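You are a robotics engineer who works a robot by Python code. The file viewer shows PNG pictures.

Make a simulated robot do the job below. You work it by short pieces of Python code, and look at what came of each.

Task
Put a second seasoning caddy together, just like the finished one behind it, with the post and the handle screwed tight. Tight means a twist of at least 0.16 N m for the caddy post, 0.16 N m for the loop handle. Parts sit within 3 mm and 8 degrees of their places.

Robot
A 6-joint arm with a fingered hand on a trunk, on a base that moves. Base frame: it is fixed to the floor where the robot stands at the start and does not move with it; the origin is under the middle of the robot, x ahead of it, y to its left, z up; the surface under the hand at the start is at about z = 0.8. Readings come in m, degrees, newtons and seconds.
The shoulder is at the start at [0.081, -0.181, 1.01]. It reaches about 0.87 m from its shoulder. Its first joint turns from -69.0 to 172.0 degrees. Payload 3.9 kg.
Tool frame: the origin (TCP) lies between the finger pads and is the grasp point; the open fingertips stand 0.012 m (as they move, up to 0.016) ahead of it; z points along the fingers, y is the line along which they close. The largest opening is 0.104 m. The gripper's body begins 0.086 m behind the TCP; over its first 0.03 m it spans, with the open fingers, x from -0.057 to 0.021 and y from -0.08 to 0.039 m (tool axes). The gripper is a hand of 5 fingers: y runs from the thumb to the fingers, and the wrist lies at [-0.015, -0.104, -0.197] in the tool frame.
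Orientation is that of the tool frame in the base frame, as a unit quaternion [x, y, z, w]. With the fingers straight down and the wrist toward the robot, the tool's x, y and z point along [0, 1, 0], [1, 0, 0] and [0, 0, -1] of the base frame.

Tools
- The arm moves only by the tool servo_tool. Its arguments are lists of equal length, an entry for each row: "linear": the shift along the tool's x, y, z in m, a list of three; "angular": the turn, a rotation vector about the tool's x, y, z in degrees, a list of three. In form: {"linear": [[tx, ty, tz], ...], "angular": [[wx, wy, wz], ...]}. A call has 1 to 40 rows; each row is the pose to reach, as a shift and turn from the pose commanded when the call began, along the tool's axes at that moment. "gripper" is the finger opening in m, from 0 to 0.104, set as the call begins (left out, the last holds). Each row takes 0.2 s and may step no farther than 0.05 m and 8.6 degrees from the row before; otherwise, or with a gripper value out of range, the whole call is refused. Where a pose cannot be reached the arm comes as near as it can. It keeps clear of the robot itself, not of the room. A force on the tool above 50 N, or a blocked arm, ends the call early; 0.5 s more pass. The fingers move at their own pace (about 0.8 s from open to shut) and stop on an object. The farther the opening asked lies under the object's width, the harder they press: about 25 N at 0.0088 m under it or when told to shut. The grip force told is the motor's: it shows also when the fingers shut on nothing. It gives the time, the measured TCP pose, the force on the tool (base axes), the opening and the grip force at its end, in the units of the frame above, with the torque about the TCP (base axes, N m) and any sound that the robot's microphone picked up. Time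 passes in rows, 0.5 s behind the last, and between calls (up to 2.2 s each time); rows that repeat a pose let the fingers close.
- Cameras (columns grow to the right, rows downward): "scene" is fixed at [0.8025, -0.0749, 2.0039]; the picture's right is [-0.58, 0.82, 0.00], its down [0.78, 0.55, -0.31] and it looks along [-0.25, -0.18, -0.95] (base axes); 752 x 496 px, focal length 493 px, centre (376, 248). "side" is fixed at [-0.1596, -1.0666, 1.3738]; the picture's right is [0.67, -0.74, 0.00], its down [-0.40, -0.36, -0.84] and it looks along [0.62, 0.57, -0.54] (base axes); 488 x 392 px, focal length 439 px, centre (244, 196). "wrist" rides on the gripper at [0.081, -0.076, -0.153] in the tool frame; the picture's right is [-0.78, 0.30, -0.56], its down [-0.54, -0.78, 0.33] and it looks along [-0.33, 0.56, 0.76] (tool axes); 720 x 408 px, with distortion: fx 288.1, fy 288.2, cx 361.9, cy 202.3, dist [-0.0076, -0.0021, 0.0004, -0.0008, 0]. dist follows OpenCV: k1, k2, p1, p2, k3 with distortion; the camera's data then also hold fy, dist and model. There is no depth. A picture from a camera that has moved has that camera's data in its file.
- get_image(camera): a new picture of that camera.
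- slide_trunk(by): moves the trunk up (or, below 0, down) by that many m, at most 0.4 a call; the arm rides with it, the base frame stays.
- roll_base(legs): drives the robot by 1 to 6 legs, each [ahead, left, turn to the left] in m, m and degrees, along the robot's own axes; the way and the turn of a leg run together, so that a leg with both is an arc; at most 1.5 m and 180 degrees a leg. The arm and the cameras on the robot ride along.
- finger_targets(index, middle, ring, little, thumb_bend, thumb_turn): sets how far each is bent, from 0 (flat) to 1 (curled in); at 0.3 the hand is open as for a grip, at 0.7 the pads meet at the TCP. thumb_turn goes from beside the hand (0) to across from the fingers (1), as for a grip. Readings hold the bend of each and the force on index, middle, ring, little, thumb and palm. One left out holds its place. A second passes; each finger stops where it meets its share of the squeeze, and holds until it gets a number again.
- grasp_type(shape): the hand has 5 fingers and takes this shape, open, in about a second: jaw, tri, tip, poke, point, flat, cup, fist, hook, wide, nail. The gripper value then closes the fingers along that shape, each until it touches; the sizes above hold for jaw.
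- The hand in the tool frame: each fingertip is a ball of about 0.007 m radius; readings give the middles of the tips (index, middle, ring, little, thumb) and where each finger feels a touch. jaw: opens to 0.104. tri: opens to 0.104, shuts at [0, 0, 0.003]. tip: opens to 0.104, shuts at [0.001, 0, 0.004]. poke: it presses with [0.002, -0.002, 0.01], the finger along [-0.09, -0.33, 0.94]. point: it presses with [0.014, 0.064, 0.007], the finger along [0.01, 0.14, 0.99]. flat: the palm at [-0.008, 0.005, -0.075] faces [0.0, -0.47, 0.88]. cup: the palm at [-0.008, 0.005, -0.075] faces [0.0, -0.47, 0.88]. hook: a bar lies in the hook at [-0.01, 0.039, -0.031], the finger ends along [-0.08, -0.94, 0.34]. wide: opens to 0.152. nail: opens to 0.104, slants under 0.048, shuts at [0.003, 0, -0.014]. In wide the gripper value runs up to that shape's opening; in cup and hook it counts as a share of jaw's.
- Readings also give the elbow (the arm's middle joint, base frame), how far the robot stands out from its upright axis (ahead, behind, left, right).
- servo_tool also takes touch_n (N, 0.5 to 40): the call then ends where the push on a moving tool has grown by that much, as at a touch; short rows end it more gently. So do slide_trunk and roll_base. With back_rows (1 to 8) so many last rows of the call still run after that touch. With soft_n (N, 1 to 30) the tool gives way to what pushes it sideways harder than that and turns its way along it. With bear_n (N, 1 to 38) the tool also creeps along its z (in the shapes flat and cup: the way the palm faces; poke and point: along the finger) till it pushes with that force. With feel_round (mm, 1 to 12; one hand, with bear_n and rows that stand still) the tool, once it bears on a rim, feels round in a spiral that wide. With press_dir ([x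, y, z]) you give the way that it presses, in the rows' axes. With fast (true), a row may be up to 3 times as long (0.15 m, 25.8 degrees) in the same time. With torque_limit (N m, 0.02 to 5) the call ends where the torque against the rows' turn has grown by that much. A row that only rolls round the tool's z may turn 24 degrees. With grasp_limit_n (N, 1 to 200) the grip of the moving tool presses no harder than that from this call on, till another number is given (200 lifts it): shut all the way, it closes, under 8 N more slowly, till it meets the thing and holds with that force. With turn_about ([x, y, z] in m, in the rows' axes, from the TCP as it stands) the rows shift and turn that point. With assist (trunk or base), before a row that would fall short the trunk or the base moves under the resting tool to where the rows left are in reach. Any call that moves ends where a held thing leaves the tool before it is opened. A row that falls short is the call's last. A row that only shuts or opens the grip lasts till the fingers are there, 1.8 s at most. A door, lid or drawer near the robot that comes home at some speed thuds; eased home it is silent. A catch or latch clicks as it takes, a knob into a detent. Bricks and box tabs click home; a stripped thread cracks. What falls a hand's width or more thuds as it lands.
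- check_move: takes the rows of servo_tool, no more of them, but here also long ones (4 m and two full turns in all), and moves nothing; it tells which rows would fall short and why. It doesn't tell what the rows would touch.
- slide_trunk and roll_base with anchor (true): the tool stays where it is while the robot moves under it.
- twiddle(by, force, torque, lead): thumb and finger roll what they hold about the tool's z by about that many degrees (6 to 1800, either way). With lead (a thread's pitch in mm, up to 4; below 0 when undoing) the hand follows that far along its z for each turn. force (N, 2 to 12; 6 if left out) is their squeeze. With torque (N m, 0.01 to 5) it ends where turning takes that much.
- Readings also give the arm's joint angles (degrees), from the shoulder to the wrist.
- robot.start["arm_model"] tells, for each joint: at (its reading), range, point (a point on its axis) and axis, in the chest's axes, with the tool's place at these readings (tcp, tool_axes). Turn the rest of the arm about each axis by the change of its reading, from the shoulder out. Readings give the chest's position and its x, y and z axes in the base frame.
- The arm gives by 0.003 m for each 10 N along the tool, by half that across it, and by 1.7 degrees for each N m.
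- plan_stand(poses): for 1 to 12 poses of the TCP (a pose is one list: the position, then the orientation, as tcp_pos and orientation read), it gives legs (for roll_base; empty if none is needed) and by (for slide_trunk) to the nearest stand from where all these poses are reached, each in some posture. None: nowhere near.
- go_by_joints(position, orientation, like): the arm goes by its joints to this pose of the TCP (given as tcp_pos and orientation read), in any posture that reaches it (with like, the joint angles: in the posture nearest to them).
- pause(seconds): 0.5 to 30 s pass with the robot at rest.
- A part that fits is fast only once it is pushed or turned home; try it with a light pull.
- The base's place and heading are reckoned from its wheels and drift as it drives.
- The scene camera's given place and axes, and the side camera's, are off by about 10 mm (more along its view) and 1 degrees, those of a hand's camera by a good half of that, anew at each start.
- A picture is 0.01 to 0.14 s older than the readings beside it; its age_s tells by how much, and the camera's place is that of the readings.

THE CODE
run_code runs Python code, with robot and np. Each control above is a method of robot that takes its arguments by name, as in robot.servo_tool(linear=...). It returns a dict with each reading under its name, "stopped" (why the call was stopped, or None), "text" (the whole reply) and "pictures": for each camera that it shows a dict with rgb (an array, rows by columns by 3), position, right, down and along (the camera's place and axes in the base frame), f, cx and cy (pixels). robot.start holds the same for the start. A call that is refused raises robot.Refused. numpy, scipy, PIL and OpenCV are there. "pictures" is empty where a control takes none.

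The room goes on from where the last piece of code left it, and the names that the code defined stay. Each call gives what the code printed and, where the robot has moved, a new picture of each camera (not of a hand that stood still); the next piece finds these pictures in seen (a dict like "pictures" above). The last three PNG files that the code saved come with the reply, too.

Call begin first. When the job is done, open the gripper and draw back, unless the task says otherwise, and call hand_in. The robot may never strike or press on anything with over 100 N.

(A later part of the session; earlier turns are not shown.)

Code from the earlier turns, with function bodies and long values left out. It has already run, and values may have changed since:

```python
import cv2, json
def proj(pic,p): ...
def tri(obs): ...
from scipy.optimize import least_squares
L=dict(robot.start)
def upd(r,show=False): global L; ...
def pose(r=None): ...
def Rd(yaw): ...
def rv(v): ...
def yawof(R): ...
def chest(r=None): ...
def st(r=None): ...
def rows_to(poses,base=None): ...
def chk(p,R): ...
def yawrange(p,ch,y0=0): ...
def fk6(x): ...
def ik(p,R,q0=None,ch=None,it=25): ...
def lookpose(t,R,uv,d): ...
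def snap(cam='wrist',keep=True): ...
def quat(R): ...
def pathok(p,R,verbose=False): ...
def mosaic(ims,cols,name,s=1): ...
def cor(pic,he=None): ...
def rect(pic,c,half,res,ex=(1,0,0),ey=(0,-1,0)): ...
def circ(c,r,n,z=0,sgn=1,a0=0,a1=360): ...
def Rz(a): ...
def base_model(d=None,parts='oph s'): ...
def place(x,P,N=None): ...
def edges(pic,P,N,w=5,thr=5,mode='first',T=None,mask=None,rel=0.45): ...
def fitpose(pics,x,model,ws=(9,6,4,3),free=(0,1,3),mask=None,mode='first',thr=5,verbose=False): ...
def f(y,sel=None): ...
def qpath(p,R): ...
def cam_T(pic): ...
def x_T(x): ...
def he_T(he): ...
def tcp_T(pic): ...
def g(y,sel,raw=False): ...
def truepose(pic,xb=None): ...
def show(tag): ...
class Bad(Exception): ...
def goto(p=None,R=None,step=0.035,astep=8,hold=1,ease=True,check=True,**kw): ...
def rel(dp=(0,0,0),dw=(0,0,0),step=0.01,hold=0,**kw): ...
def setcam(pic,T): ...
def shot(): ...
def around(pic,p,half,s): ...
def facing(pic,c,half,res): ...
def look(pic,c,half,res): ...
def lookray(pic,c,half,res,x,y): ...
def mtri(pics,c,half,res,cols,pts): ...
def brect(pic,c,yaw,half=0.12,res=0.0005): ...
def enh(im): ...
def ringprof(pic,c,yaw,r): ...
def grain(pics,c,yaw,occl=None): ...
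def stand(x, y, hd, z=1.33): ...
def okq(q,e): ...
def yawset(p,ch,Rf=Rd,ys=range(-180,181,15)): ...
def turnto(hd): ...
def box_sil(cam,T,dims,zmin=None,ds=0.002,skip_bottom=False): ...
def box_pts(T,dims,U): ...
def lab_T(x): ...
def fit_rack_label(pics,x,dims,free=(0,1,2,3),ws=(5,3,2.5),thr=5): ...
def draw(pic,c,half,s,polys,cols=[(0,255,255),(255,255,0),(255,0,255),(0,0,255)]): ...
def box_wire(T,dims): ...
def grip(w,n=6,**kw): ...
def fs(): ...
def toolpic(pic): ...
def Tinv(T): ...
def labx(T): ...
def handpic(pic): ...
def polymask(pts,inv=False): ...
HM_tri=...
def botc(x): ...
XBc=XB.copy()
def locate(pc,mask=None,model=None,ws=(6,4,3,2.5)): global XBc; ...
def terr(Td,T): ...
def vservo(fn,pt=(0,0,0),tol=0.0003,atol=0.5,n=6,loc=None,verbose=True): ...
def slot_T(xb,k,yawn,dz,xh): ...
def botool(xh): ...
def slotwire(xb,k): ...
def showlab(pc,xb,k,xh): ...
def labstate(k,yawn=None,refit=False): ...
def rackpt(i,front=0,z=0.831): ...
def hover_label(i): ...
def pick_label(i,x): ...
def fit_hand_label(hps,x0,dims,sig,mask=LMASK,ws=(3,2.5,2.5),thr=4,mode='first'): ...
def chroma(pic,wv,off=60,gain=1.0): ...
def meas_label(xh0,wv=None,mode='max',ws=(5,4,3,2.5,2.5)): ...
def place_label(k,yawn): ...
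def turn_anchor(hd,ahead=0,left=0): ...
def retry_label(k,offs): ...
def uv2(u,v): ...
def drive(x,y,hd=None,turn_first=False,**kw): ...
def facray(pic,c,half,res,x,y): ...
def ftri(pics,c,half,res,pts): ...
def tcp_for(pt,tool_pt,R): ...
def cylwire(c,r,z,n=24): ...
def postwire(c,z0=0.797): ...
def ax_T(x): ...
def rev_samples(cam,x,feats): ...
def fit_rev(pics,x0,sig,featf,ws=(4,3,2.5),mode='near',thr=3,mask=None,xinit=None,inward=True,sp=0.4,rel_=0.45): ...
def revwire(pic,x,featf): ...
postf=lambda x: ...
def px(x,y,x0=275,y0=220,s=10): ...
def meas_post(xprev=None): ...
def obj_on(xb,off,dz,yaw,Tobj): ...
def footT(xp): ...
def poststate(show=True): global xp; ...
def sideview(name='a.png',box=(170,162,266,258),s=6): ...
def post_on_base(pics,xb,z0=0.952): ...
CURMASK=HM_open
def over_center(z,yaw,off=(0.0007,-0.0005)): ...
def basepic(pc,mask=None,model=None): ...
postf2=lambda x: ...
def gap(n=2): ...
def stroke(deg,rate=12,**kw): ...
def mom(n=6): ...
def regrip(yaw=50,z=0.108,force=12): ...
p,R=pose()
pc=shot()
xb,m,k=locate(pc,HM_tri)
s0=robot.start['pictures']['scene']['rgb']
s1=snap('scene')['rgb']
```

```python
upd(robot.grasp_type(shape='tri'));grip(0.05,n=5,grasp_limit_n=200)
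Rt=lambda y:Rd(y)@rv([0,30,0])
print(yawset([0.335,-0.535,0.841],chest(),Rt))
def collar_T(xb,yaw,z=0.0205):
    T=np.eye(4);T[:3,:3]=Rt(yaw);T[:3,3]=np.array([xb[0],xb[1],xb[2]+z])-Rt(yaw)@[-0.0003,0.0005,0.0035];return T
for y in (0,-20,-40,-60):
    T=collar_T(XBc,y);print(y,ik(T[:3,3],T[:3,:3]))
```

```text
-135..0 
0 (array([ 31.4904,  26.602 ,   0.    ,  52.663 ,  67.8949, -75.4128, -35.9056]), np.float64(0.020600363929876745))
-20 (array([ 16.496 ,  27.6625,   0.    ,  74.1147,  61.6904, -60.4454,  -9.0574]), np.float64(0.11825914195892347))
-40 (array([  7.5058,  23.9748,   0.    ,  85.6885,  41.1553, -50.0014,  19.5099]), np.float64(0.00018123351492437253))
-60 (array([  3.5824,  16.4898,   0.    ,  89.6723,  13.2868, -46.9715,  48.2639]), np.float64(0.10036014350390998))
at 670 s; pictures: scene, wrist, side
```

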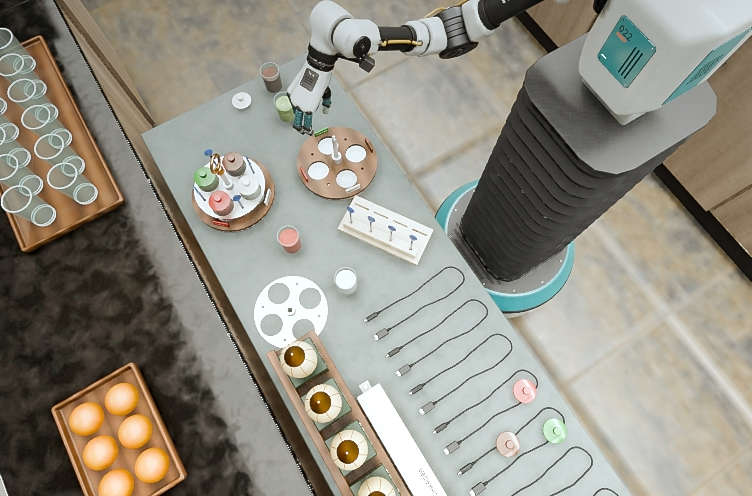

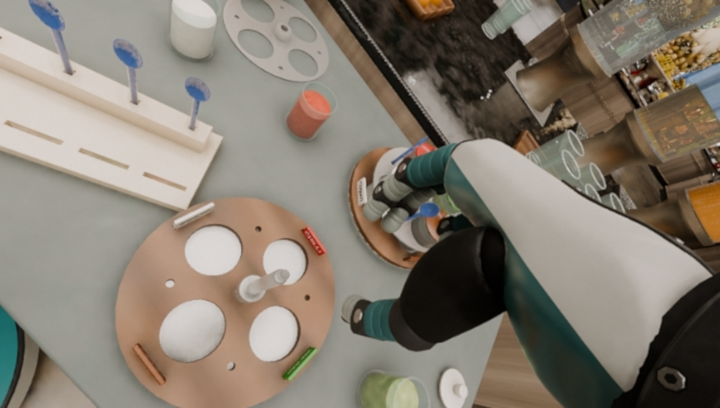

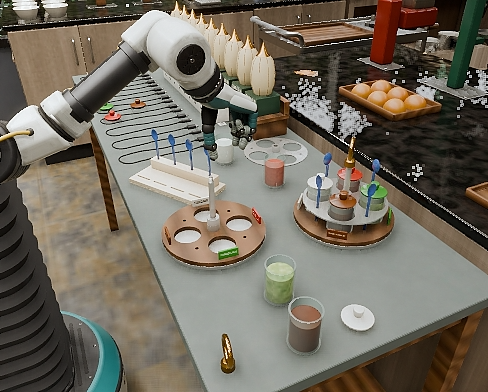

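```python
HM_wide=polymask([(338,300),(355,290),(385,290),(400,270),(358,215),(375,185),(410,155),(450,138),(490,132),(540,150),(720,260),(720,408),(545,408),(500,322),(420,355),(385,345),(345,328)]);CURMASK=HM_wide
YT=-22
T=collar_T(XBc,YT,0.16);goto(T[:3,3],T[:3,:3])
pc=shot();xb,m,k=locate(pc,CURMASK);print(xb,m,k)
T=collar_T(xb,YT,0.05);r=goto(T[:3,3],T[:3,:3],step=0.012,touch_n=3);st()
if not r['stopped']:
    pc=shot();xb,m,k=locate(pc,CURMASK);print(xb,m,k)
    T=collar_T(xb,YT);r=goto(T[:3,3],T[:3,:3],step=0.006,touch_n=3);st()
    pc,xb,e=vservo(lambda xb:collar_T(xb,YT),tol=0.0008,n=3);fs()
sideview(box=(160,150,290,280),s=5);
```

```text
[  0.342   -0.5218   0.8188 -27.2689] 0.2033202645867081 267
p [ 0.3409 -0.5214  0.8731] yaw -22.2 z [ 0.192  0.462 -0.866] F [0.0, -0.8, -0.8] M [-0.03, -0.02, 0.01] w 0.0493 g 0.1 q [13.8, 29.3, 0.0, 82.6, 59.1, -61.3, -0.4]
[  0.342   -0.5222   0.8207 -27.254 ] 0.1440764203511421 220
p [ 0.3417 -0.5237  0.8432] yaw -22.2 z [ 0.192  0.462 -0.866] F [-0.6, 0.6, -0.9] M [0.02, 0.0, 0.02] w 0.0493 g 0.0 q [15.2, 27.7, 0.0, 76.1, 60.1, -58.9, -5.9]
 err mm [-0.02  1.91  0.75] deg [-0.01  0.15  0.27] fit 0.15 218
 err mm [-0.4  -0.47 -0.93] deg [0.07 0.14 0.24] fit 0.17 218
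w 0.0493 g 0.1 ff [0.1, 0.0, 0.0, 0.0, 0.0, 0.1] tips [[8.2, 32.1, 4.1], [-8.7, 31.6, 4.4], [0.8, -32.9, 2.8]] F [0.3, -0.9, -0.6] M [-0.02, 0.01, -0.01]
at 679 s; pictures: scene, wrist, side, a.png
```

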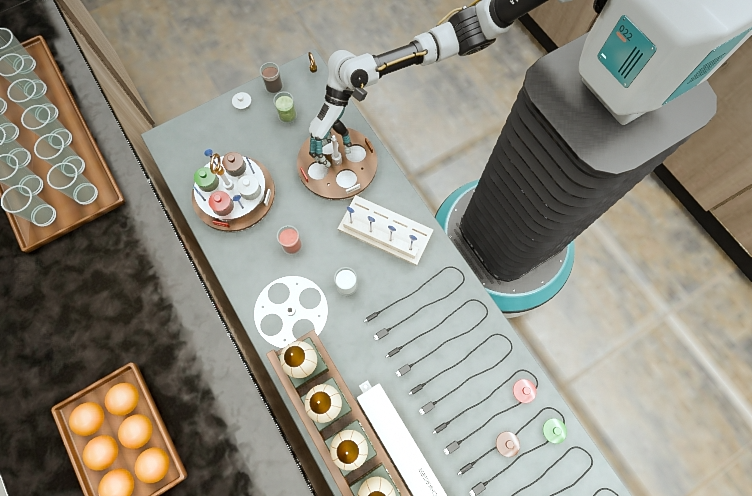

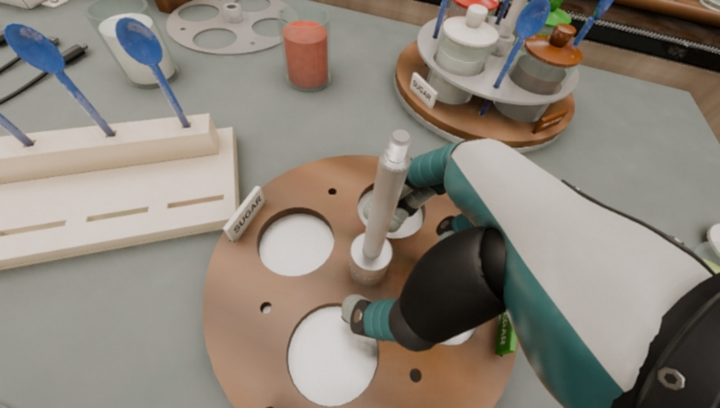

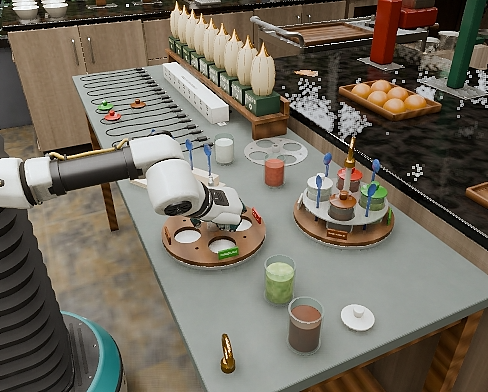

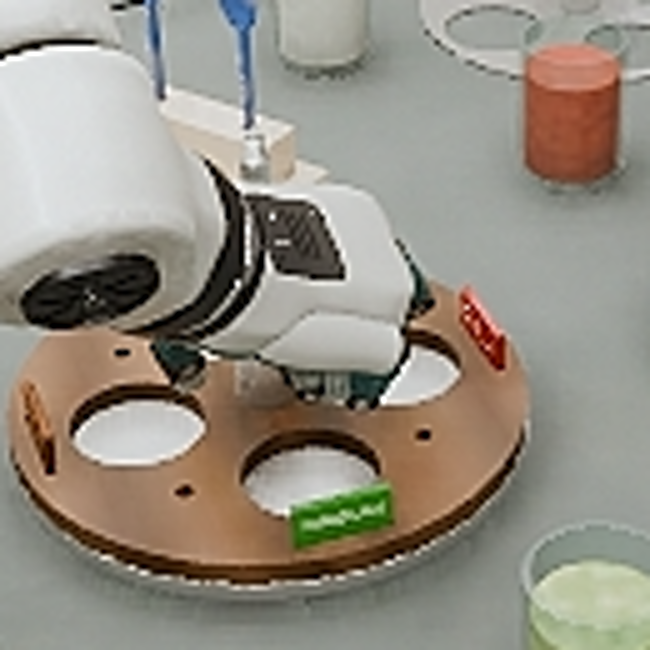

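```python
grip(0.032,n=3);grip(0.0,n=8,grasp_limit_n=25);fs();print(L.get('touch'))
r=rel([-0.016,-0.025,0],step=0.002,hold=2);fs();print(mom(3))
pc=shot();XBc[:2]+=[-0.015,-0.023];xb,m,k=locate(pc,CURMASK,ws=(9,6,4,3));print(xb,m,k,(Tinv(pc['T'])@[xb[0],xb[1],0.84,1])*1000)
```

```text
w 0.018 g 21.1 ff [9.0, 9.6, 0.0, 0.0, 19.0, 0.0] tips [[9.2, 16.0, 4.1], [-8.3, 16.4, 4.0], [0.1, -17.3, 3.2]] F [-0.1, 0.1, 0.4] M [-0.01, -0.04, -0.01]
[[0.007, 0.012, 0.0039], [-0.0082, 0.0122, 0.0054], None, None, [-0.0002, -0.0125, 0.0025]]
w 0.0168 g 24.8 ff [13.1, 12.8, 0.1, 0.0, 21.7, 0.0] tips [[8.8, 16.5, 4.9], [-6.8, 15.2, 4.4], [2.3, -16.2, 3.2]] F [5.1, 8.7, 0.4] M [-0.01, -0.09, 0.08]
(array([-0.03  , -0.0733,  0.07  ]), array([ 4.99  ,  7.9367, -0.0467]))
[  0.329   -0.5404   0.8189 -27.3821] 0.15691211104506458 218 [   1.0149    0.5717    3.7312 1000.    ]
at 688 s; pictures: scene, wrist, side
```

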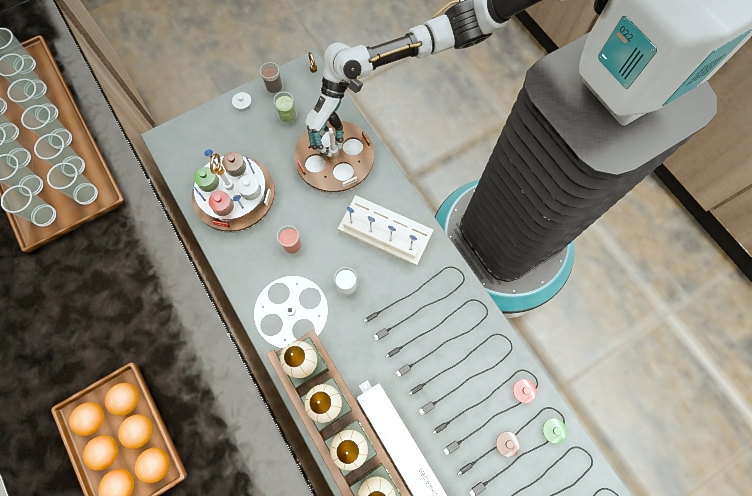

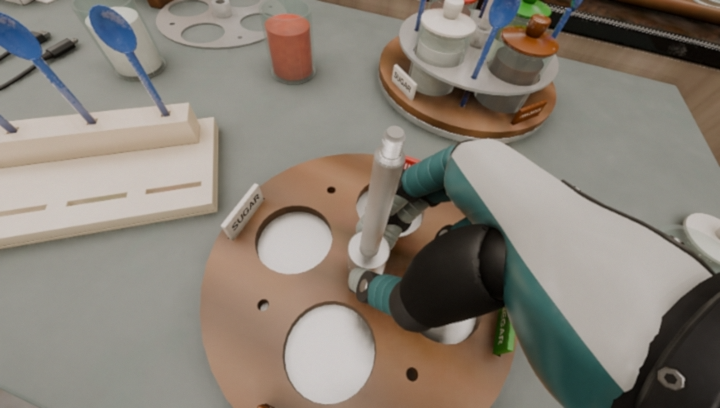

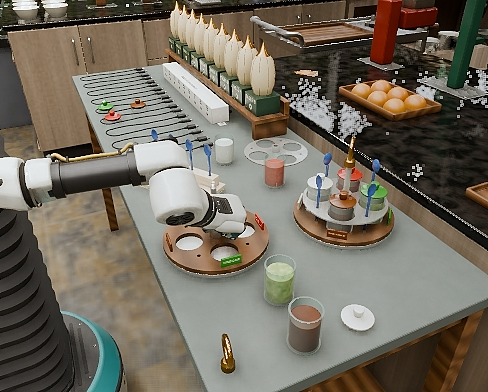

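```python
rel([-0.003,-0.006,0],step=0.002,hold=1);rel([0.003,0.005,0],step=0.002,hold=1);grip(0.04,n=5);fs()
XBc[:2]+=[-0.002,-0.005]
pc,xb,e=vservo(lambda xb:collar_T(xb,-8),tol=0.0006,n=5);print(xb)
M0,F0=mom(8);print('zero',M0,F0)
grip(0.0,n=9,grasp_limit_n=25);fs();print(mom(4))
def turn_about_axis(deg,ctool=(-0.0003,0.0005,0.0035),rate=2,**kw):
    R0=pose()[1];w=R0.T@np.array([0,0,-deg]);n=max(1,int(np.ceil(abs(deg)/rate)))
    return upd(robot.servo_tool(linear=[[0,0,0]]*n,angular=[(w*(i+1)/n).tolist() for i in range(n)],turn_about=list(ctool),**kw))
tot=0
for i in range(8):
    r=turn_about_axis(4,torque_limit=0.12);M,F=mom(5);pc=shot();xb,m,k=locate(pc,CURMASK)
    print('yaw %.1f Mz %.3f'%(yawof(pose()[1]),M[2]-M0[2]),'F',F.round(1),'base',xb.round(4),'tips',(np.array(L['fingertips'])[[0,1,4]]*1000).round(1).tolist())
    if M[2]-M0[2]>0.20 or np.linalg.norm(F[:2])>6:break
```

```text
w 0.0399 g 0.0 ff [0.0, 0.0, 0.0, 0.0, 0.1, 0.0] tips [[8.4, 27.1, 4.2], [-8.8, 27.3, 4.0], [0.4, -28.4, 2.9]] F [0.2, 0.0, -0.5] M [0.0, -0.02, 0.01]
 err mm [-0.41 -0.12 -0.52] deg [-0.05 -0.11 14.09] fit 0.15 216
 err mm [ 0.38 -0.83 -0.1 ] deg [-0.1   0.04 -0.35] fit 0.16 232
 err mm [0.29 0.29 0.23] deg [-0.11  0.03 -0.37] fit 0.17 232
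[  0.3262  -0.5466   0.8197 -27.3516]
zero [ 0.      0.0075 -0.01  ] [ 0.0062  0.035  -0.0625]
w 0.0161 g 25.0 ff [11.1, 10.7, 0.1, 0.1, 24.2, 0.0] tips [[8.7, 16.1, 3.7], [-10.0, 15.7, 4.7], [-0.1, -15.8, 2.6]] F [0.6, 1.6, 0.7] M [-0.03, -0.04, 0.0]
(array([-0.02  , -0.0175,  0.0325]), array([ 0.1325,  0.8475, -0.095 ]))
yaw -11.4 Mz 0.154 F [-1.2  2.5  0.1] base [  0.3262  -0.5464   0.8199 -27.4146] tips [[8.5, 17.2, 4.0], [-10.0, 15.0, 3.8], [-0.1, -15.8, 2.6]]
yaw -15.4 Mz 0.174 F [-1.   1.8 -0. ] base [  0.326   -0.5473   0.8202 -27.4747] tips [[9.9, 15.5, 4.5], [-8.2, 16.8, 4.3], [1.2, -16.2, 3.2]]
yaw -19.7 Mz 0.172 F [-2.1 -0.7 -0.1] base [  0.326   -0.5472   0.82   -27.4037] tips [[8.9, 15.8, 3.8], [-9.3, 15.7, 4.6], [0.6, -16.7, 2.4]]
yaw -23.5 Mz 0.206 F [-0.6  1.1  0. ] base [  0.3264  -0.5467   0.8203 -27.4174] tips [[8.9, 15.8, 3.8], [-9.3, 15.7, 4.6], [0.6, -16.7, 2.4]]
at 717 s; pictures: scene, wrist, side
```

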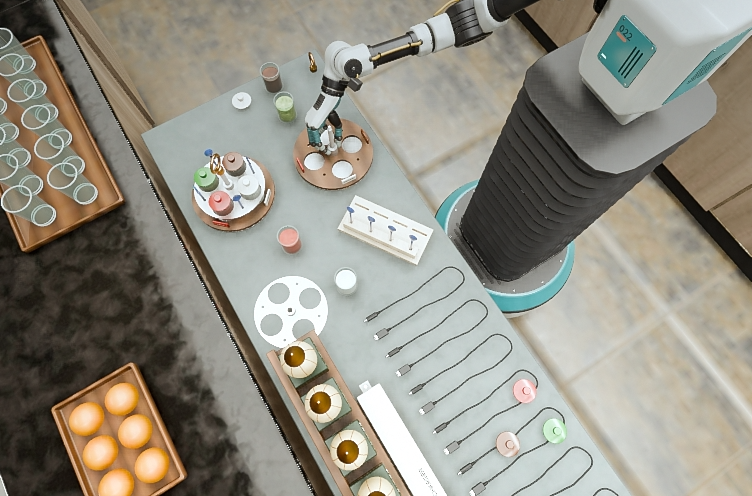

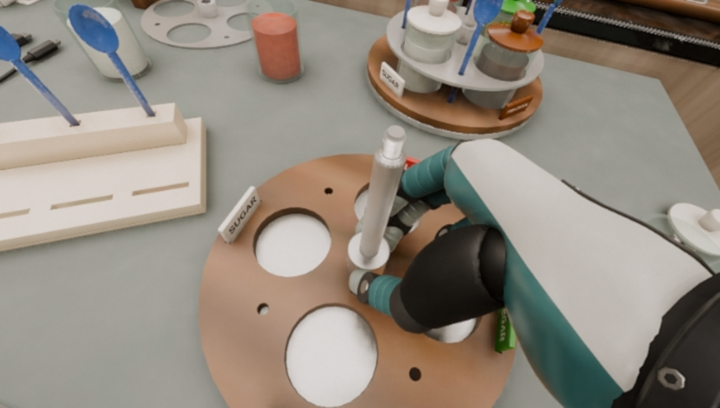

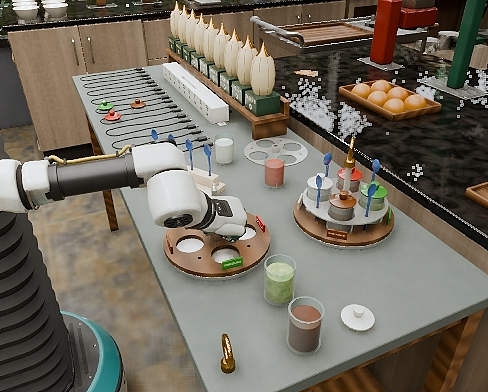

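```python
for i in range(6):
    r=turn_about_axis(4,torque_limit=0.12);M,F=mom(8);pc=shot();xb,m,k=locate(pc,CURMASK)
    print('yaw %.1f Mz %.3f'%(yawof(pose()[1]),M[2]),'F',F.round(1),'base',xb.round(4),'tips',(np.array(L['fingertips'])[[0,1,4]]*1000).round(1).tolist(),[l for l in r['text'].split('\n') if 'sound' in l or 'crack' in l])
    if M[2]>0.245 or np.linalg.norm(F[:2])>6:break
```

```text
yaw -27.3 Mz 0.258 F [-1.5  1.5 -0.1] base [  0.326   -0.5469   0.82   -27.46  ] tips [[7.0, 15.6, 4.6], [-9.5, 16.5, 4.1], [1.0, -16.5, 2.4]] []
at 721 s; pictures: scene, wrist, side
```

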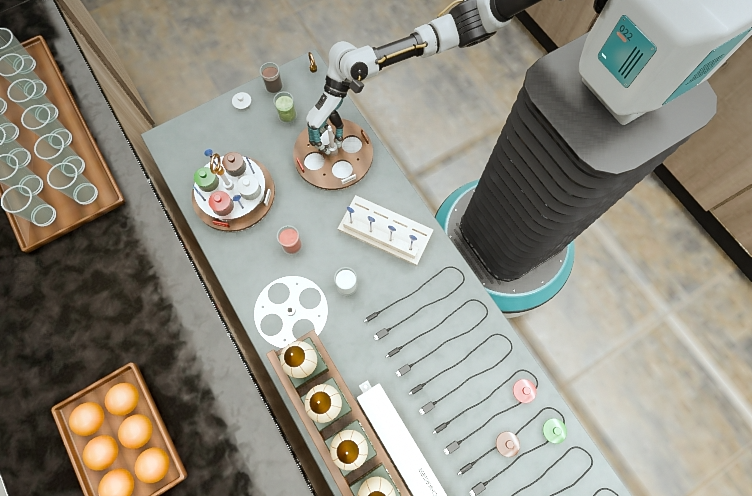

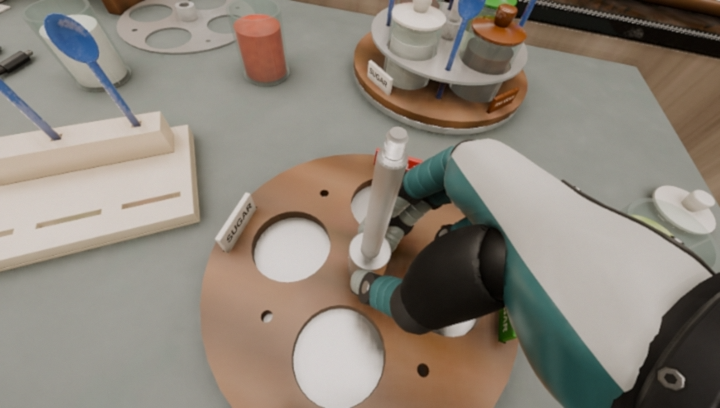

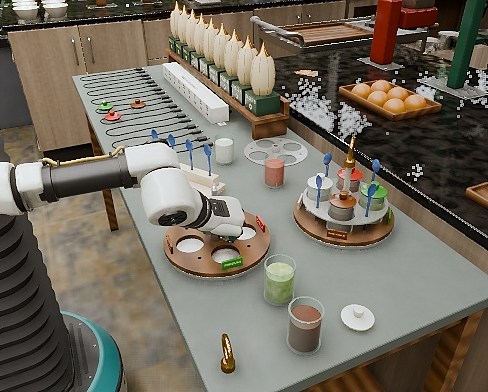

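```python
grip(0.05,n=6);fs()
pc=shot();xb,m,k=locate(pc,CURMASK);print(xb)
r=rel([0,0,0.16],step=0.015,touch_n=4);goto([0.36,-0.53,1.03],Rd(-23))
CURMASK=HM_wide;pc,xb=gap(1)
S0=robot.start['pictures']['scene'];D0=robot.start['pictures']['side']
print('napkin tip',tri([(S0,294,356),(D0,264,43)]),'holder corners',tri([(S0,314,332),(D0,289,119)]),tri([(S0,270,351),(D0,253,124)]) )
Rt=lambda y,t=25:Rd(y)@rv([0,t,0])
for z in (1.33,1.22,1.12):
  for v,hd in ((0.15,0),(0.1,10),(0.05,15),(0.25,-10)):
    sx,sy=uv2(0.055,v);ch=stand(sx,sy,hd,z)
    print(z,v,hd,'plate',yawset([0.73,-0.368,0.815],ch,Rt),'up',yawset([0.73,-0.368,0.95],ch,Rt))
```

```text
w 0.05 g 0.0 ff [0.0, 0.1, 0.0, 0.0, 0.0, 0.0] tips [[7.9, 32.1, 4.5], [-9.4, 32.3, 3.4], [0.5, -33.2, 2.8]] F [0.2, -0.3, 0.0] M [-0.01, 0.02, 0.01]
[  0.3267  -0.5466   0.82   -27.4798]
gap mm [-0.56] m 0.33 base [  0.3256  -0.5456   0.8185 -27.6383]
napkin tip (array([ 0.8147, -0.2518,  1.0753]), [0.00013186903606579296, 0.00013186903606569747]) holder corners (array([ 0.7777, -0.3232,  0.8752]), [0.04659507297023345, 0.04659507297023325]) (array([ 0.7997, -0.3021,  0.8628]), [0.057401693367041144, 0.05740169336704127])
1.33 0.15 0 plate - up -105..-30 
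1.33 0.1 10 plate -90..-30  up -120..0 
1.33 0.05 15 plate -90..-30  up -120..0 
1.33 0.25 -10 plate - up -90..-45 
1.22 0.15 0 plate -120..-15  up -135..0 
1.22 0.1 10 plate -120..0  up -135..15 
1.22 0.05 15 plate -120..0  up -135..15 
1.22 0.25 -10 plate -105..-45  up -120..-30 
1.12 0.15 0 plate -135..0  up -135..0 
1.12 0.1 10 plate -150..15  up -105..15 
1.12 0.05 15 plate -150..15  up -90..-45 0..30 
1.12 0.25 -10 plate -135..-15  up -135..-15
at 732 s; pictures: scene, wrist, side
```

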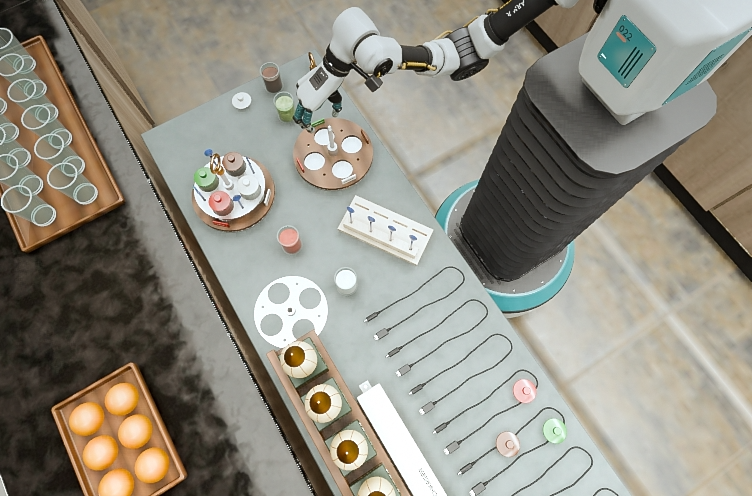

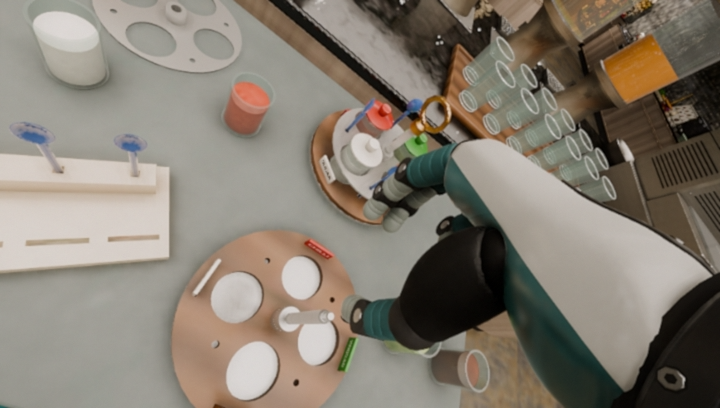

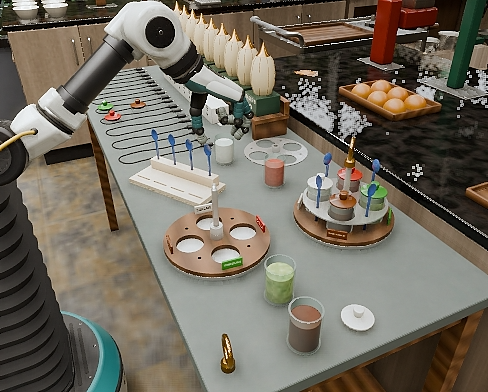

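```python
goto([0.33,-0.55,1.04],Rd(-35))
drive(*uv2(0.055,0.1),5);st()
goto([0.62,-0.30,1.02],Rd(-20))
upd(robot.slide_trunk(by=-0.06,anchor=True));print(L['chest position'])
QV=[];QC=np.array([0.733,-0.37,0.80])
for y,t,p in [(-20,(0,0),[0.66,-0.38,0.97]),(-50,(0,20),[0.68,-0.38,0.97]),(10,(-10,0),[0.65,-0.43,0.97]),(-20,(-15,15),[0.64,-0.38,0.955])]:
    try:
        goto(p,Rd(y)@rv([t[0],t[1],0]));QV.append(shot())
    except Bad as e:print(y,e)
mosaic([look(v,QC+[0.01,0.04,0.03],0.15,0.0005) for v in QV],2,'a.png')
```

```text
odo [0.0888, 0.0681, 4.8] uv [0.0558 0.097 ]
p [ 0.6324 -0.2388  1.0415] yaw -7.0 z [ 0.008 -0.001 -1.   ] F [-0.4, -0.3, -0.1] M [0.01, 0.01, 0.02] w 0.05 g 0.1 q [23.0, 21.7, 0.0, 108.1, 13.7, -93.6, 15.6]
[0.0659, 0.0611, 1.2719]
at 747 s; pictures: scene, wrist, side, a.png
```

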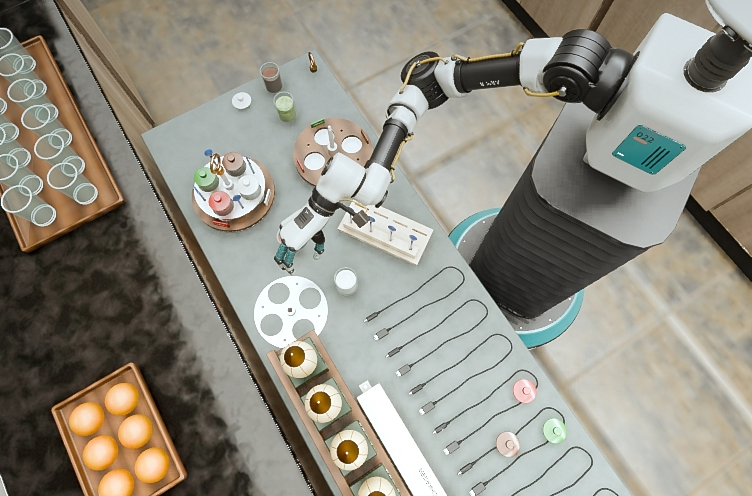

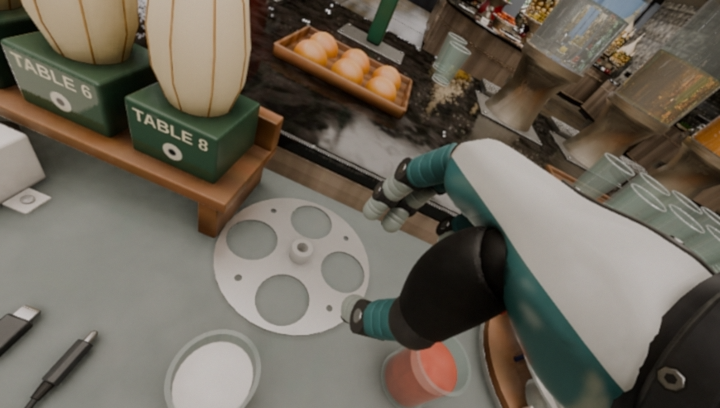

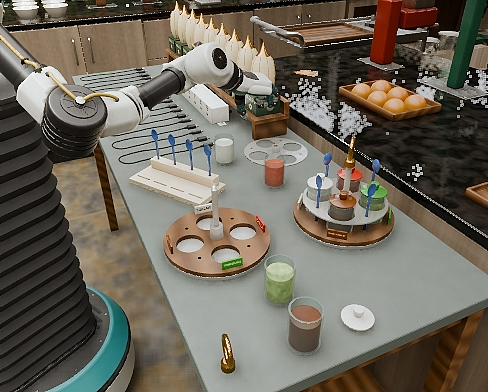

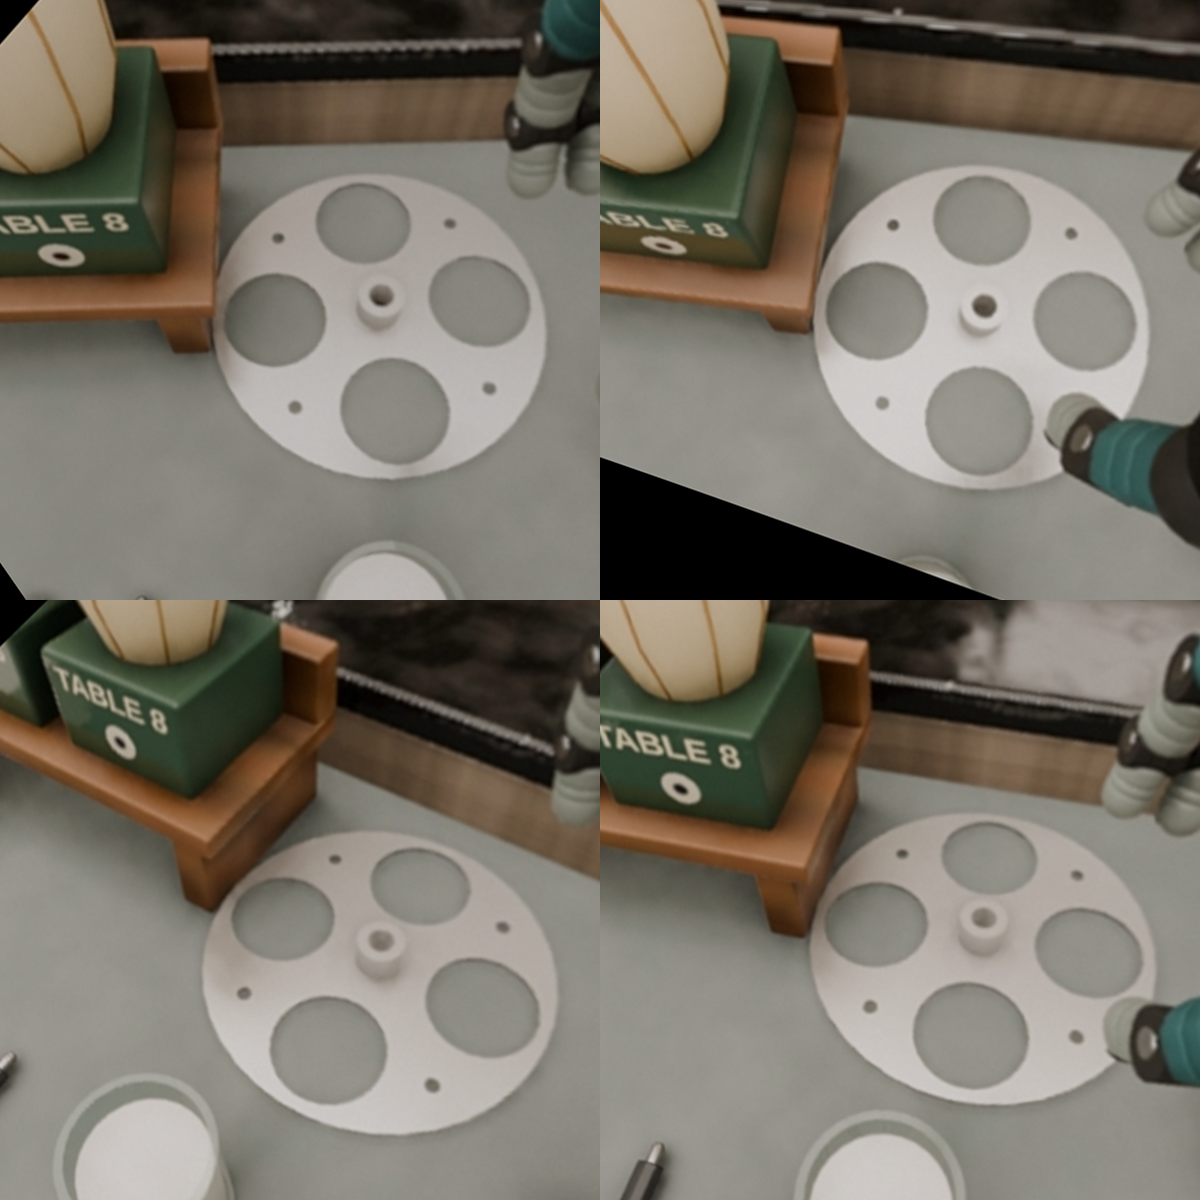

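```python
H=0.15;cc=QC+[0.01,0.04,0.03];T=lambda *a:mtri(QV,cc,0.15,0.0005,2,a)
hs=[T((279,238),(893,225),(335,860),(902,854)),T((450,224),(1071,233),(503,927),(1077,875)),T((489,388),(432,1085),(1076,1037)),T((295,407),(882,403),(244,993),(870,1006))]
for h in hs:print(h)
hubtop=T((381,295),(983,306),(381,940),(984,918));print('hub',hubtop)
c=np.mean([h[0] for h in hs],0);a=np.degrees(np.arctan2(*(hs[0][0]-c)[[1,0]]))-45;print(c,a,np.linalg.norm(hs[0][0]-c))
print('shelf corner',T((215,304),(812,297),(211,842),(801,852)),T((219,126),(848,113),(333,718),(870,722)))
PD=np.array([0.088,0.0279,0.0562,0.0034,0.0711,0,0,0])
def plate_model(d=None):return base_model(PD if d is None else d,parts='oph')
XP=np.r_[c,a]
for it,w in enumerate((6,4,3)):
    obs=[edges(v,*place(XP,*plate_model()[:2]),w=w,mask=HM_wide,mode='near',thr=4) for v in QV]
    def f(y):
        Pw=place(y[:4],plate_model(np.r_[y[4:9],0,0,0])[0])
        return np.concatenate([np.sum((proj(pc,Pw[ok]+(y[9+3*i:12+3*i]))-uv[ok])*n[ok],1) for i,(pc,(uv,n,ok)) in enumerate(zip(QV,obs))]+[y[9:]/0.0004*0.5])
    s=least_squares(f,np.r_[XP,PD[:5],np.zeros(12)],loss='soft_l1',f_scale=0.5,x_scale=[1e-3]*3+[1]+[1e-3]*17);XP=s.x[:4];PD[:5]=s.x[4:9];print(XP,PD*1000,np.median(np.abs(s.fun)))
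hubf=lambda x:[('arc',x[5],0,-180,160,18),('arc',x[6],0,-180,160,18)]
ims=[]
for v in QV:
    im=facing(v,[XP[0],XP[1],0.81],(0.025,0.035),0.0001).copy()
    for k in range(0,700,50):cv2.line(im,(0,k),(20,k),(255,0,0),1);cv2.putText(im,'%.3f'%(0.845-k*0.0001),(22,k+4),0,0.45,(255,0,0),1)
    for k in range(0,500,50):cv2.line(im,(k,690),(k,700),(255,0,0),1)
    ims.append(im)
mosaic(ims[:1]+ims[2:],3,'a.png')
```

```text
(array([ 0.7953, -0.3406,  0.8029]), array([0.3, 0.6, 0.8, 0.7]))
(array([ 0.7635, -0.4355,  0.8028]), array([0.6, 0.4, 0.9, 0.3]))
(array([ 0.6696, -0.4038,  0.8007]), array([0.2, 0.4, 0.3]))
(array([ 0.7004, -0.3083,  0.8041]), array([0.5, 0.8, 0.8, 0.4]))
hub (array([ 0.7321, -0.3717,  0.82  ]), array([0.5, 0.9, 1. , 0.2]))
[ 0.7322 -0.3721  0.8026] -18.507530328025158 0.07053524435825906
shelf corner (array([ 0.7412, -0.2884,  0.8711]), array([2.5, 2.2, 2.8, 4.7])) (array([ 0.8288, -0.3284,  0.8724]), array([3.8, 2.2, 5. , 0.4]))
[  0.7324  -0.3718   0.8026 -18.6743] [90.1996 27.6936 56.1921  3.189  70.9428  0.      0.      0.    ] 0.07931318439721131
[  0.7324  -0.3718   0.8027 -18.6737] [90.194  27.6914 56.1859  3.1951 70.931   0.      0.      0.    ] 0.07602032005222986
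[  0.7324  -0.3718   0.8027 -18.6734] [90.1866 27.6884 56.1791  3.1941 70.9233  0.      0.      0.    ] 0.07671505370907741
at 747 s; pictures: a.png
```

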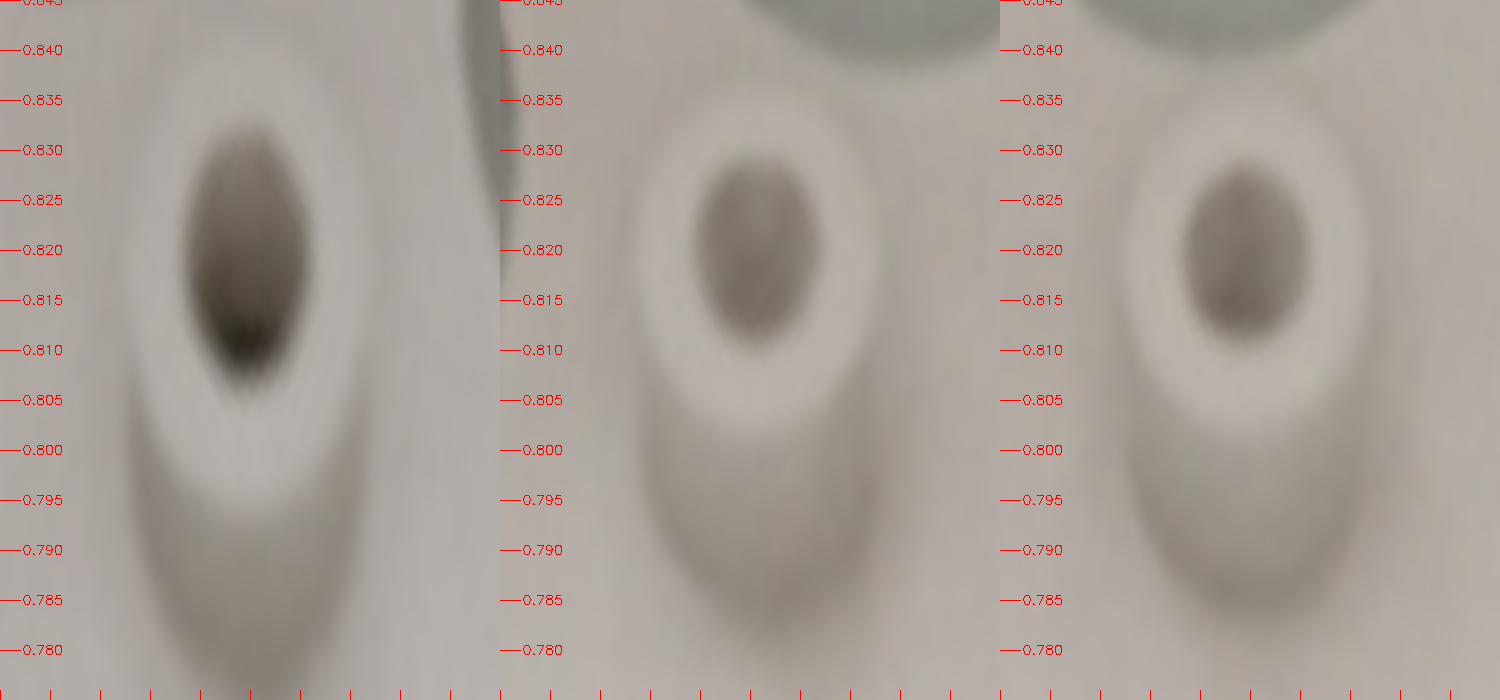

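```python
TILT=22;Rt=lambda y:Rd(y)@rv([0,TILT,0])
def hub_T(xp,yaw,z=0.0115):
    T=np.eye(4);T[:3,:3]=Rt(yaw);T[:3,3]=np.array([xp[0],xp[1],xp[2]+z])-Rt(yaw)@[-0.0003,0.0003,0.0037];return T
grip(0.042,n=3)
T=hub_T(XP,-28);print(ik(T[:3,3],T[:3,:3]),chk(T[:3,3],T[:3,:3]).split('\n')[0])
upd(robot.slide_trunk(by=-0.05,anchor=True));print(L['chest position'],ik(T[:3,3],T[:3,:3]))
T=hub_T(XP,-28,0.13);goto(T[:3,3],T[:3,:3],step=0.02);T=hub_T(XP,-28,0.04);goto(T[:3,3],T[:3,:3],step=0.015,touch_n=4);st()
def locate_plate(pc,mask=None):
    global XP
    x,m,k=fitpose([pc],XP,plate_model(),ws=(6,4,3),mask=mask,free=(0,1,3),mode='near',thr=4)
    x,m,k=fitpose([pc],x,plate_model(),ws=(3,2.5),mask=mask,free=(0,1,2,3),mode='near',thr=4)
    if m>0.35 or k<60:raise Bad('plate fit')
    XP=x;return x,m,k
CURMASK=HM_wide
pc,xq,e=vservo(lambda x:hub_T(x,-28,0.024),tol=0.0007,n=4,loc=locate_plate);print(xq)
r=rel([0,0,-0.0125+e[2]],step=0.002,touch_n=3,hold=1);st()
pc=shot();xq,m,k=locate_plate(pc,CURMASK);print(terr(hub_T(xq,-28),pc['T']));fs()
```

```text
(array([ 37.588 ,  28.7815,   0.    ,  45.7312,  35.3889, -45.4883,  14.9841]), np.float64(0.0011782575126101191)) every row is in reach
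[0.0737, 0.0617, 1.2201] (array([ 33.7702,  32.3414,   0.    ,  61.7928,  34.3867, -54.7021,  23.5866]), np.float64(0.002526834931183728))
p [ 0.7319 -0.3723  0.8462] yaw -28.3 z [ 0.176  0.333 -0.926] F [-0.2, -0.2, 0.2] M [-0.04, -0.02, 0.01] w 0.0406 g 0.0 q [33.4, 34.0, 0.0, 67.5, 33.9, -59.5, 27.1]
 err mm [ -1.23   0.15 -15.41] deg [-0.16 -0.09  0.31] fit 0.12 203
 err mm [ 0.32 -0.35 -0.38] deg [-0.14 -0.13  0.32] fit 0.14 198
[  0.732   -0.3725   0.8037 -18.6291]
p [ 0.7307 -0.3738  0.8188] yaw -28.5 z [ 0.18   0.331 -0.926] F [0.6, -0.3, 0.8] M [0.0, -0.01, -0.02] w 0.0406 g 0.1 q [33.0, 32.6, 0.0, 63.8, 33.8, -55.5, 25.2]
(array([ 0.0001, -0.0001, -0.0002]), array([-0.0284,  0.0649,  0.3429]))
w 0.0406 g 0.1 ff [0.0, 1.1, 0.0, 0.0, 0.1, 0.0] tips [[7.4, 27.5, 4.6], [-8.7, 27.3, 3.5], [-0.4, -29.6, 3.6]] F [0.6, -0.3, 0.8] M [0.0, -0.01, -0.02]
at 759 s; pictures: scene, wrist, side
```

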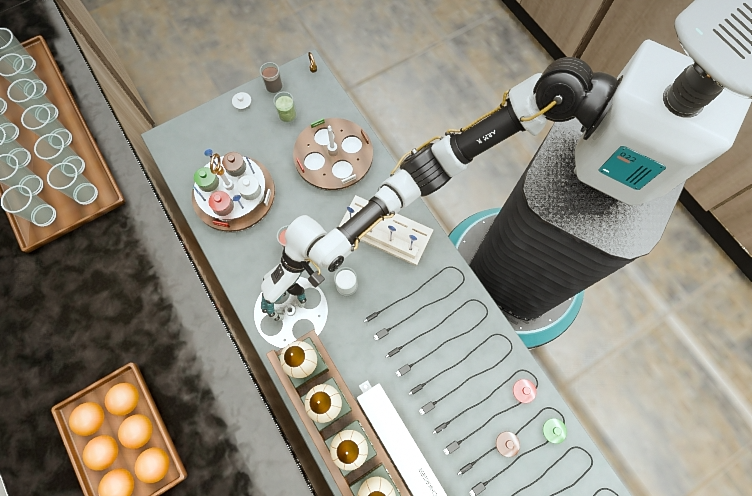

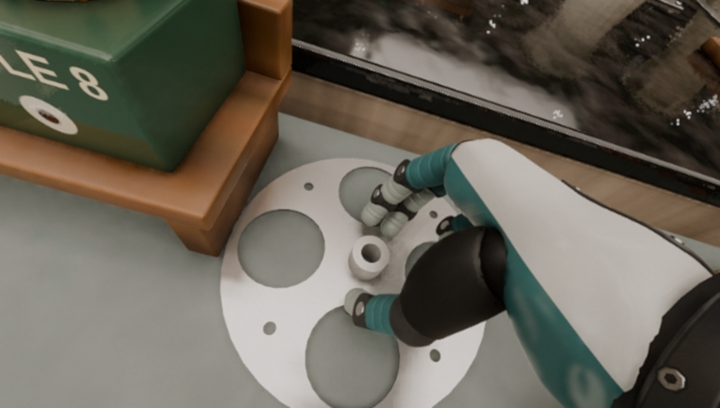

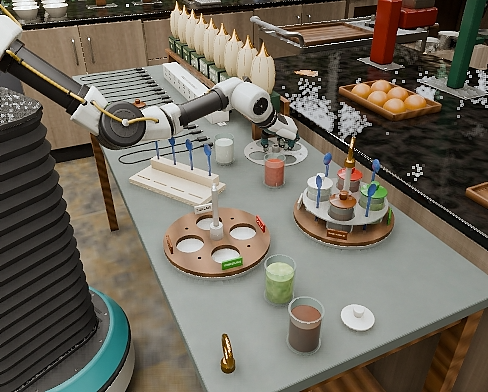

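```python
rel([0,0,0.0006]);grip(0.028,n=3);grip(0.0,n=9,grasp_limit_n=18);fs();print(L.get('touch'))
XPH=None
def plate_in_hand(pc,x0=None,ws=(7,5,3,2.5)):
    """plate pose in the world frame of the picture, and in the tool frame"""
    global XPH
    if x0 is None:
        T=pc['T']@XPH;n=T[:3,2];tx=-np.degrees(n[1]);ty=np.degrees(n[0]);M=rv([tx,ty,0]).T@T[:3,:3]
        x0=np.r_[T[:3,3],np.degrees(np.arctan2(M[1,0],M[0,0])),tx,ty]
    x,m,k=fitpose([pc],x0,plate_model(),ws=ws,mask=HM_tri,free=range(6),mode='near',thr=4)
    if m>0.3:raise Bad('plate in hand %s %s'%(m,k))
    XPH=Tinv(pc['T'])@x_T(x);return x,m,k
pc=shot();print(plate_in_hand(pc,np.r_[XP,0,0]))
rel([0,0,0.004],step=0.002,hold=1);pc=shot();print(plate_in_hand(pc));fs()
rel([0,0,0.008],step=0.002,hold=2);pc=shot();print(plate_in_hand(pc));fs();print(mom(2))
```

```text
w 0.0164 g 18.2 ff [7.4, 11.3, 0.1, 0.0, 15.9, 0.1] tips [[8.2, 14.4, 4.3], [-9.6, 15.8, 3.7], [1.0, -14.5, 2.5]] F [2.2, 1.3, 1.5] M [-0.04, -0.05, -0.01]
[[0.0063, 0.0112, 0.0028], [-0.0099, 0.0113, 0.0045], None, None, [-0.0001, -0.0102, 0.0021]]
(array([  0.7324,  -0.3736,   0.8038, -18.4158,   0.0603,   0.1603]), np.float64(0.09918289843973933), 217)
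(array([  0.7321,  -0.3734,   0.8057, -17.6567,   0.7955,   0.4593]), np.float64(0.09455676410433599), 216)
w 0.0158 g 18.3 ff [7.0, 8.5, 0.0, 0.0, 15.7, 0.1] tips [[8.2, 14.4, 4.3], [-9.6, 15.8, 3.7], [-0.1, -14.5, 2.0]] F [0.6, -0.2, -3.3] M [0.01, 0.0, 0.01]
(array([  0.7322,  -0.3725,   0.8141, -17.3124,   1.6388,   0.2504]), np.float64(0.20201052194035402), 216)
w 0.0157 g 18.1 ff [7.1, 8.4, 0.1, 0.0, 15.5, 0.0] tips [[8.2, 14.4, 4.3], [-9.6, 15.8, 3.7], [-0.1, -14.5, 2.0]] F [0.4, -0.2, -3.3] M [0.01, 0.0, -0.01]
(array([ 0.005,  0.01 , -0.005]), array([-0.065,  0.135, -3.665]))
at 767 s; pictures: scene, wrist, side
```

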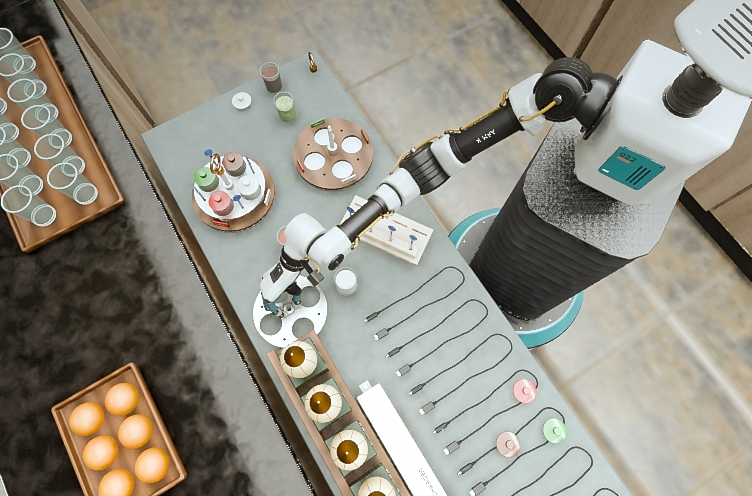

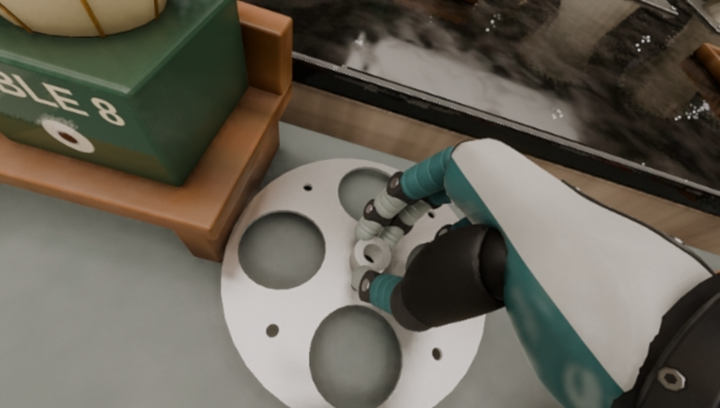

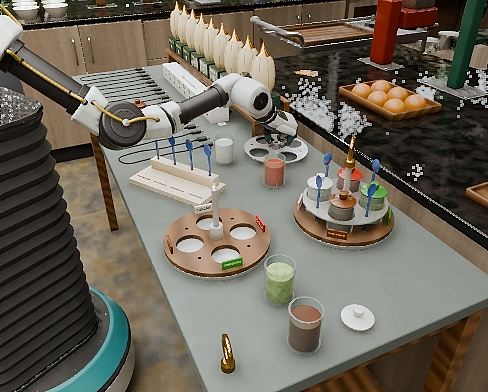

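```python
rel([-0.012,-0.027,0.004],step=0.006,touch_n=4);rel([0,0,0.08],step=0.012,touch_n=5);p=pose()[0]
goto([0.69,-0.39,1.0],step=0.02);goto([0.62,-0.34,1.01],Rt(-20),step=0.02);fs()
upd(robot.slide_trunk(by=0.11,anchor=True));print(L['chest position']);st()
drive(-0.006,-0.016,-23,turn_first=True);st();fs()
pc=shot();print(plate_in_hand(pc))
```

```text
w 0.0153 g 18.1 ff [7.9, 8.9, 0.0, 0.0, 15.0, 0.1] tips [[7.8, 13.3, 4.3], [-9.6, 15.8, 3.7], [-0.7, -15.6, 2.7]] F [-0.7, -0.6, -3.5] M [0.04, -0.01, -0.01]
[0.063, 0.0595, 1.3036]
p [ 0.623  -0.3428  1.0095] yaw -20.1 z [ 0.126  0.345 -0.93 ] F [-0.1, 0.0, -3.9] M [-0.01, -0.01, -0.02] w 0.0152 g 18.2 q [-41.4, 107.7, 0.0, 101.3, 32.3, -10.4, 108.4]
odo [-0.0017, -0.0209, -22.7] uv [ 0.0065 -0.0199]
p [ 0.2769 -0.6271  1.0105] yaw -47.9 z [ 0.276  0.25  -0.928] F [0.0, -0.3, -3.9] M [0.0, -0.02, 0.02] w 0.0148 g 17.8 q [-41.4, 107.7, 0.0, 101.3, 32.6, -10.4, 108.1]
w 0.0148 g 17.8 ff [6.2, 9.1, 0.0, 0.0, 14.9, 0.0] tips [[9.3, 14.0, 3.5], [-9.6, 15.8, 3.7], [0.6, -13.9, 3.0]] F [0.0, -0.3, -3.9] M [0.0, -0.02, 0.02]
(array([  0.2773,  -0.6283,   0.9945, -37.2792,   3.3827,  -1.4401]), np.float64(0.13301527718691453), 206)
at 782 s; pictures: scene, wrist, side
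```

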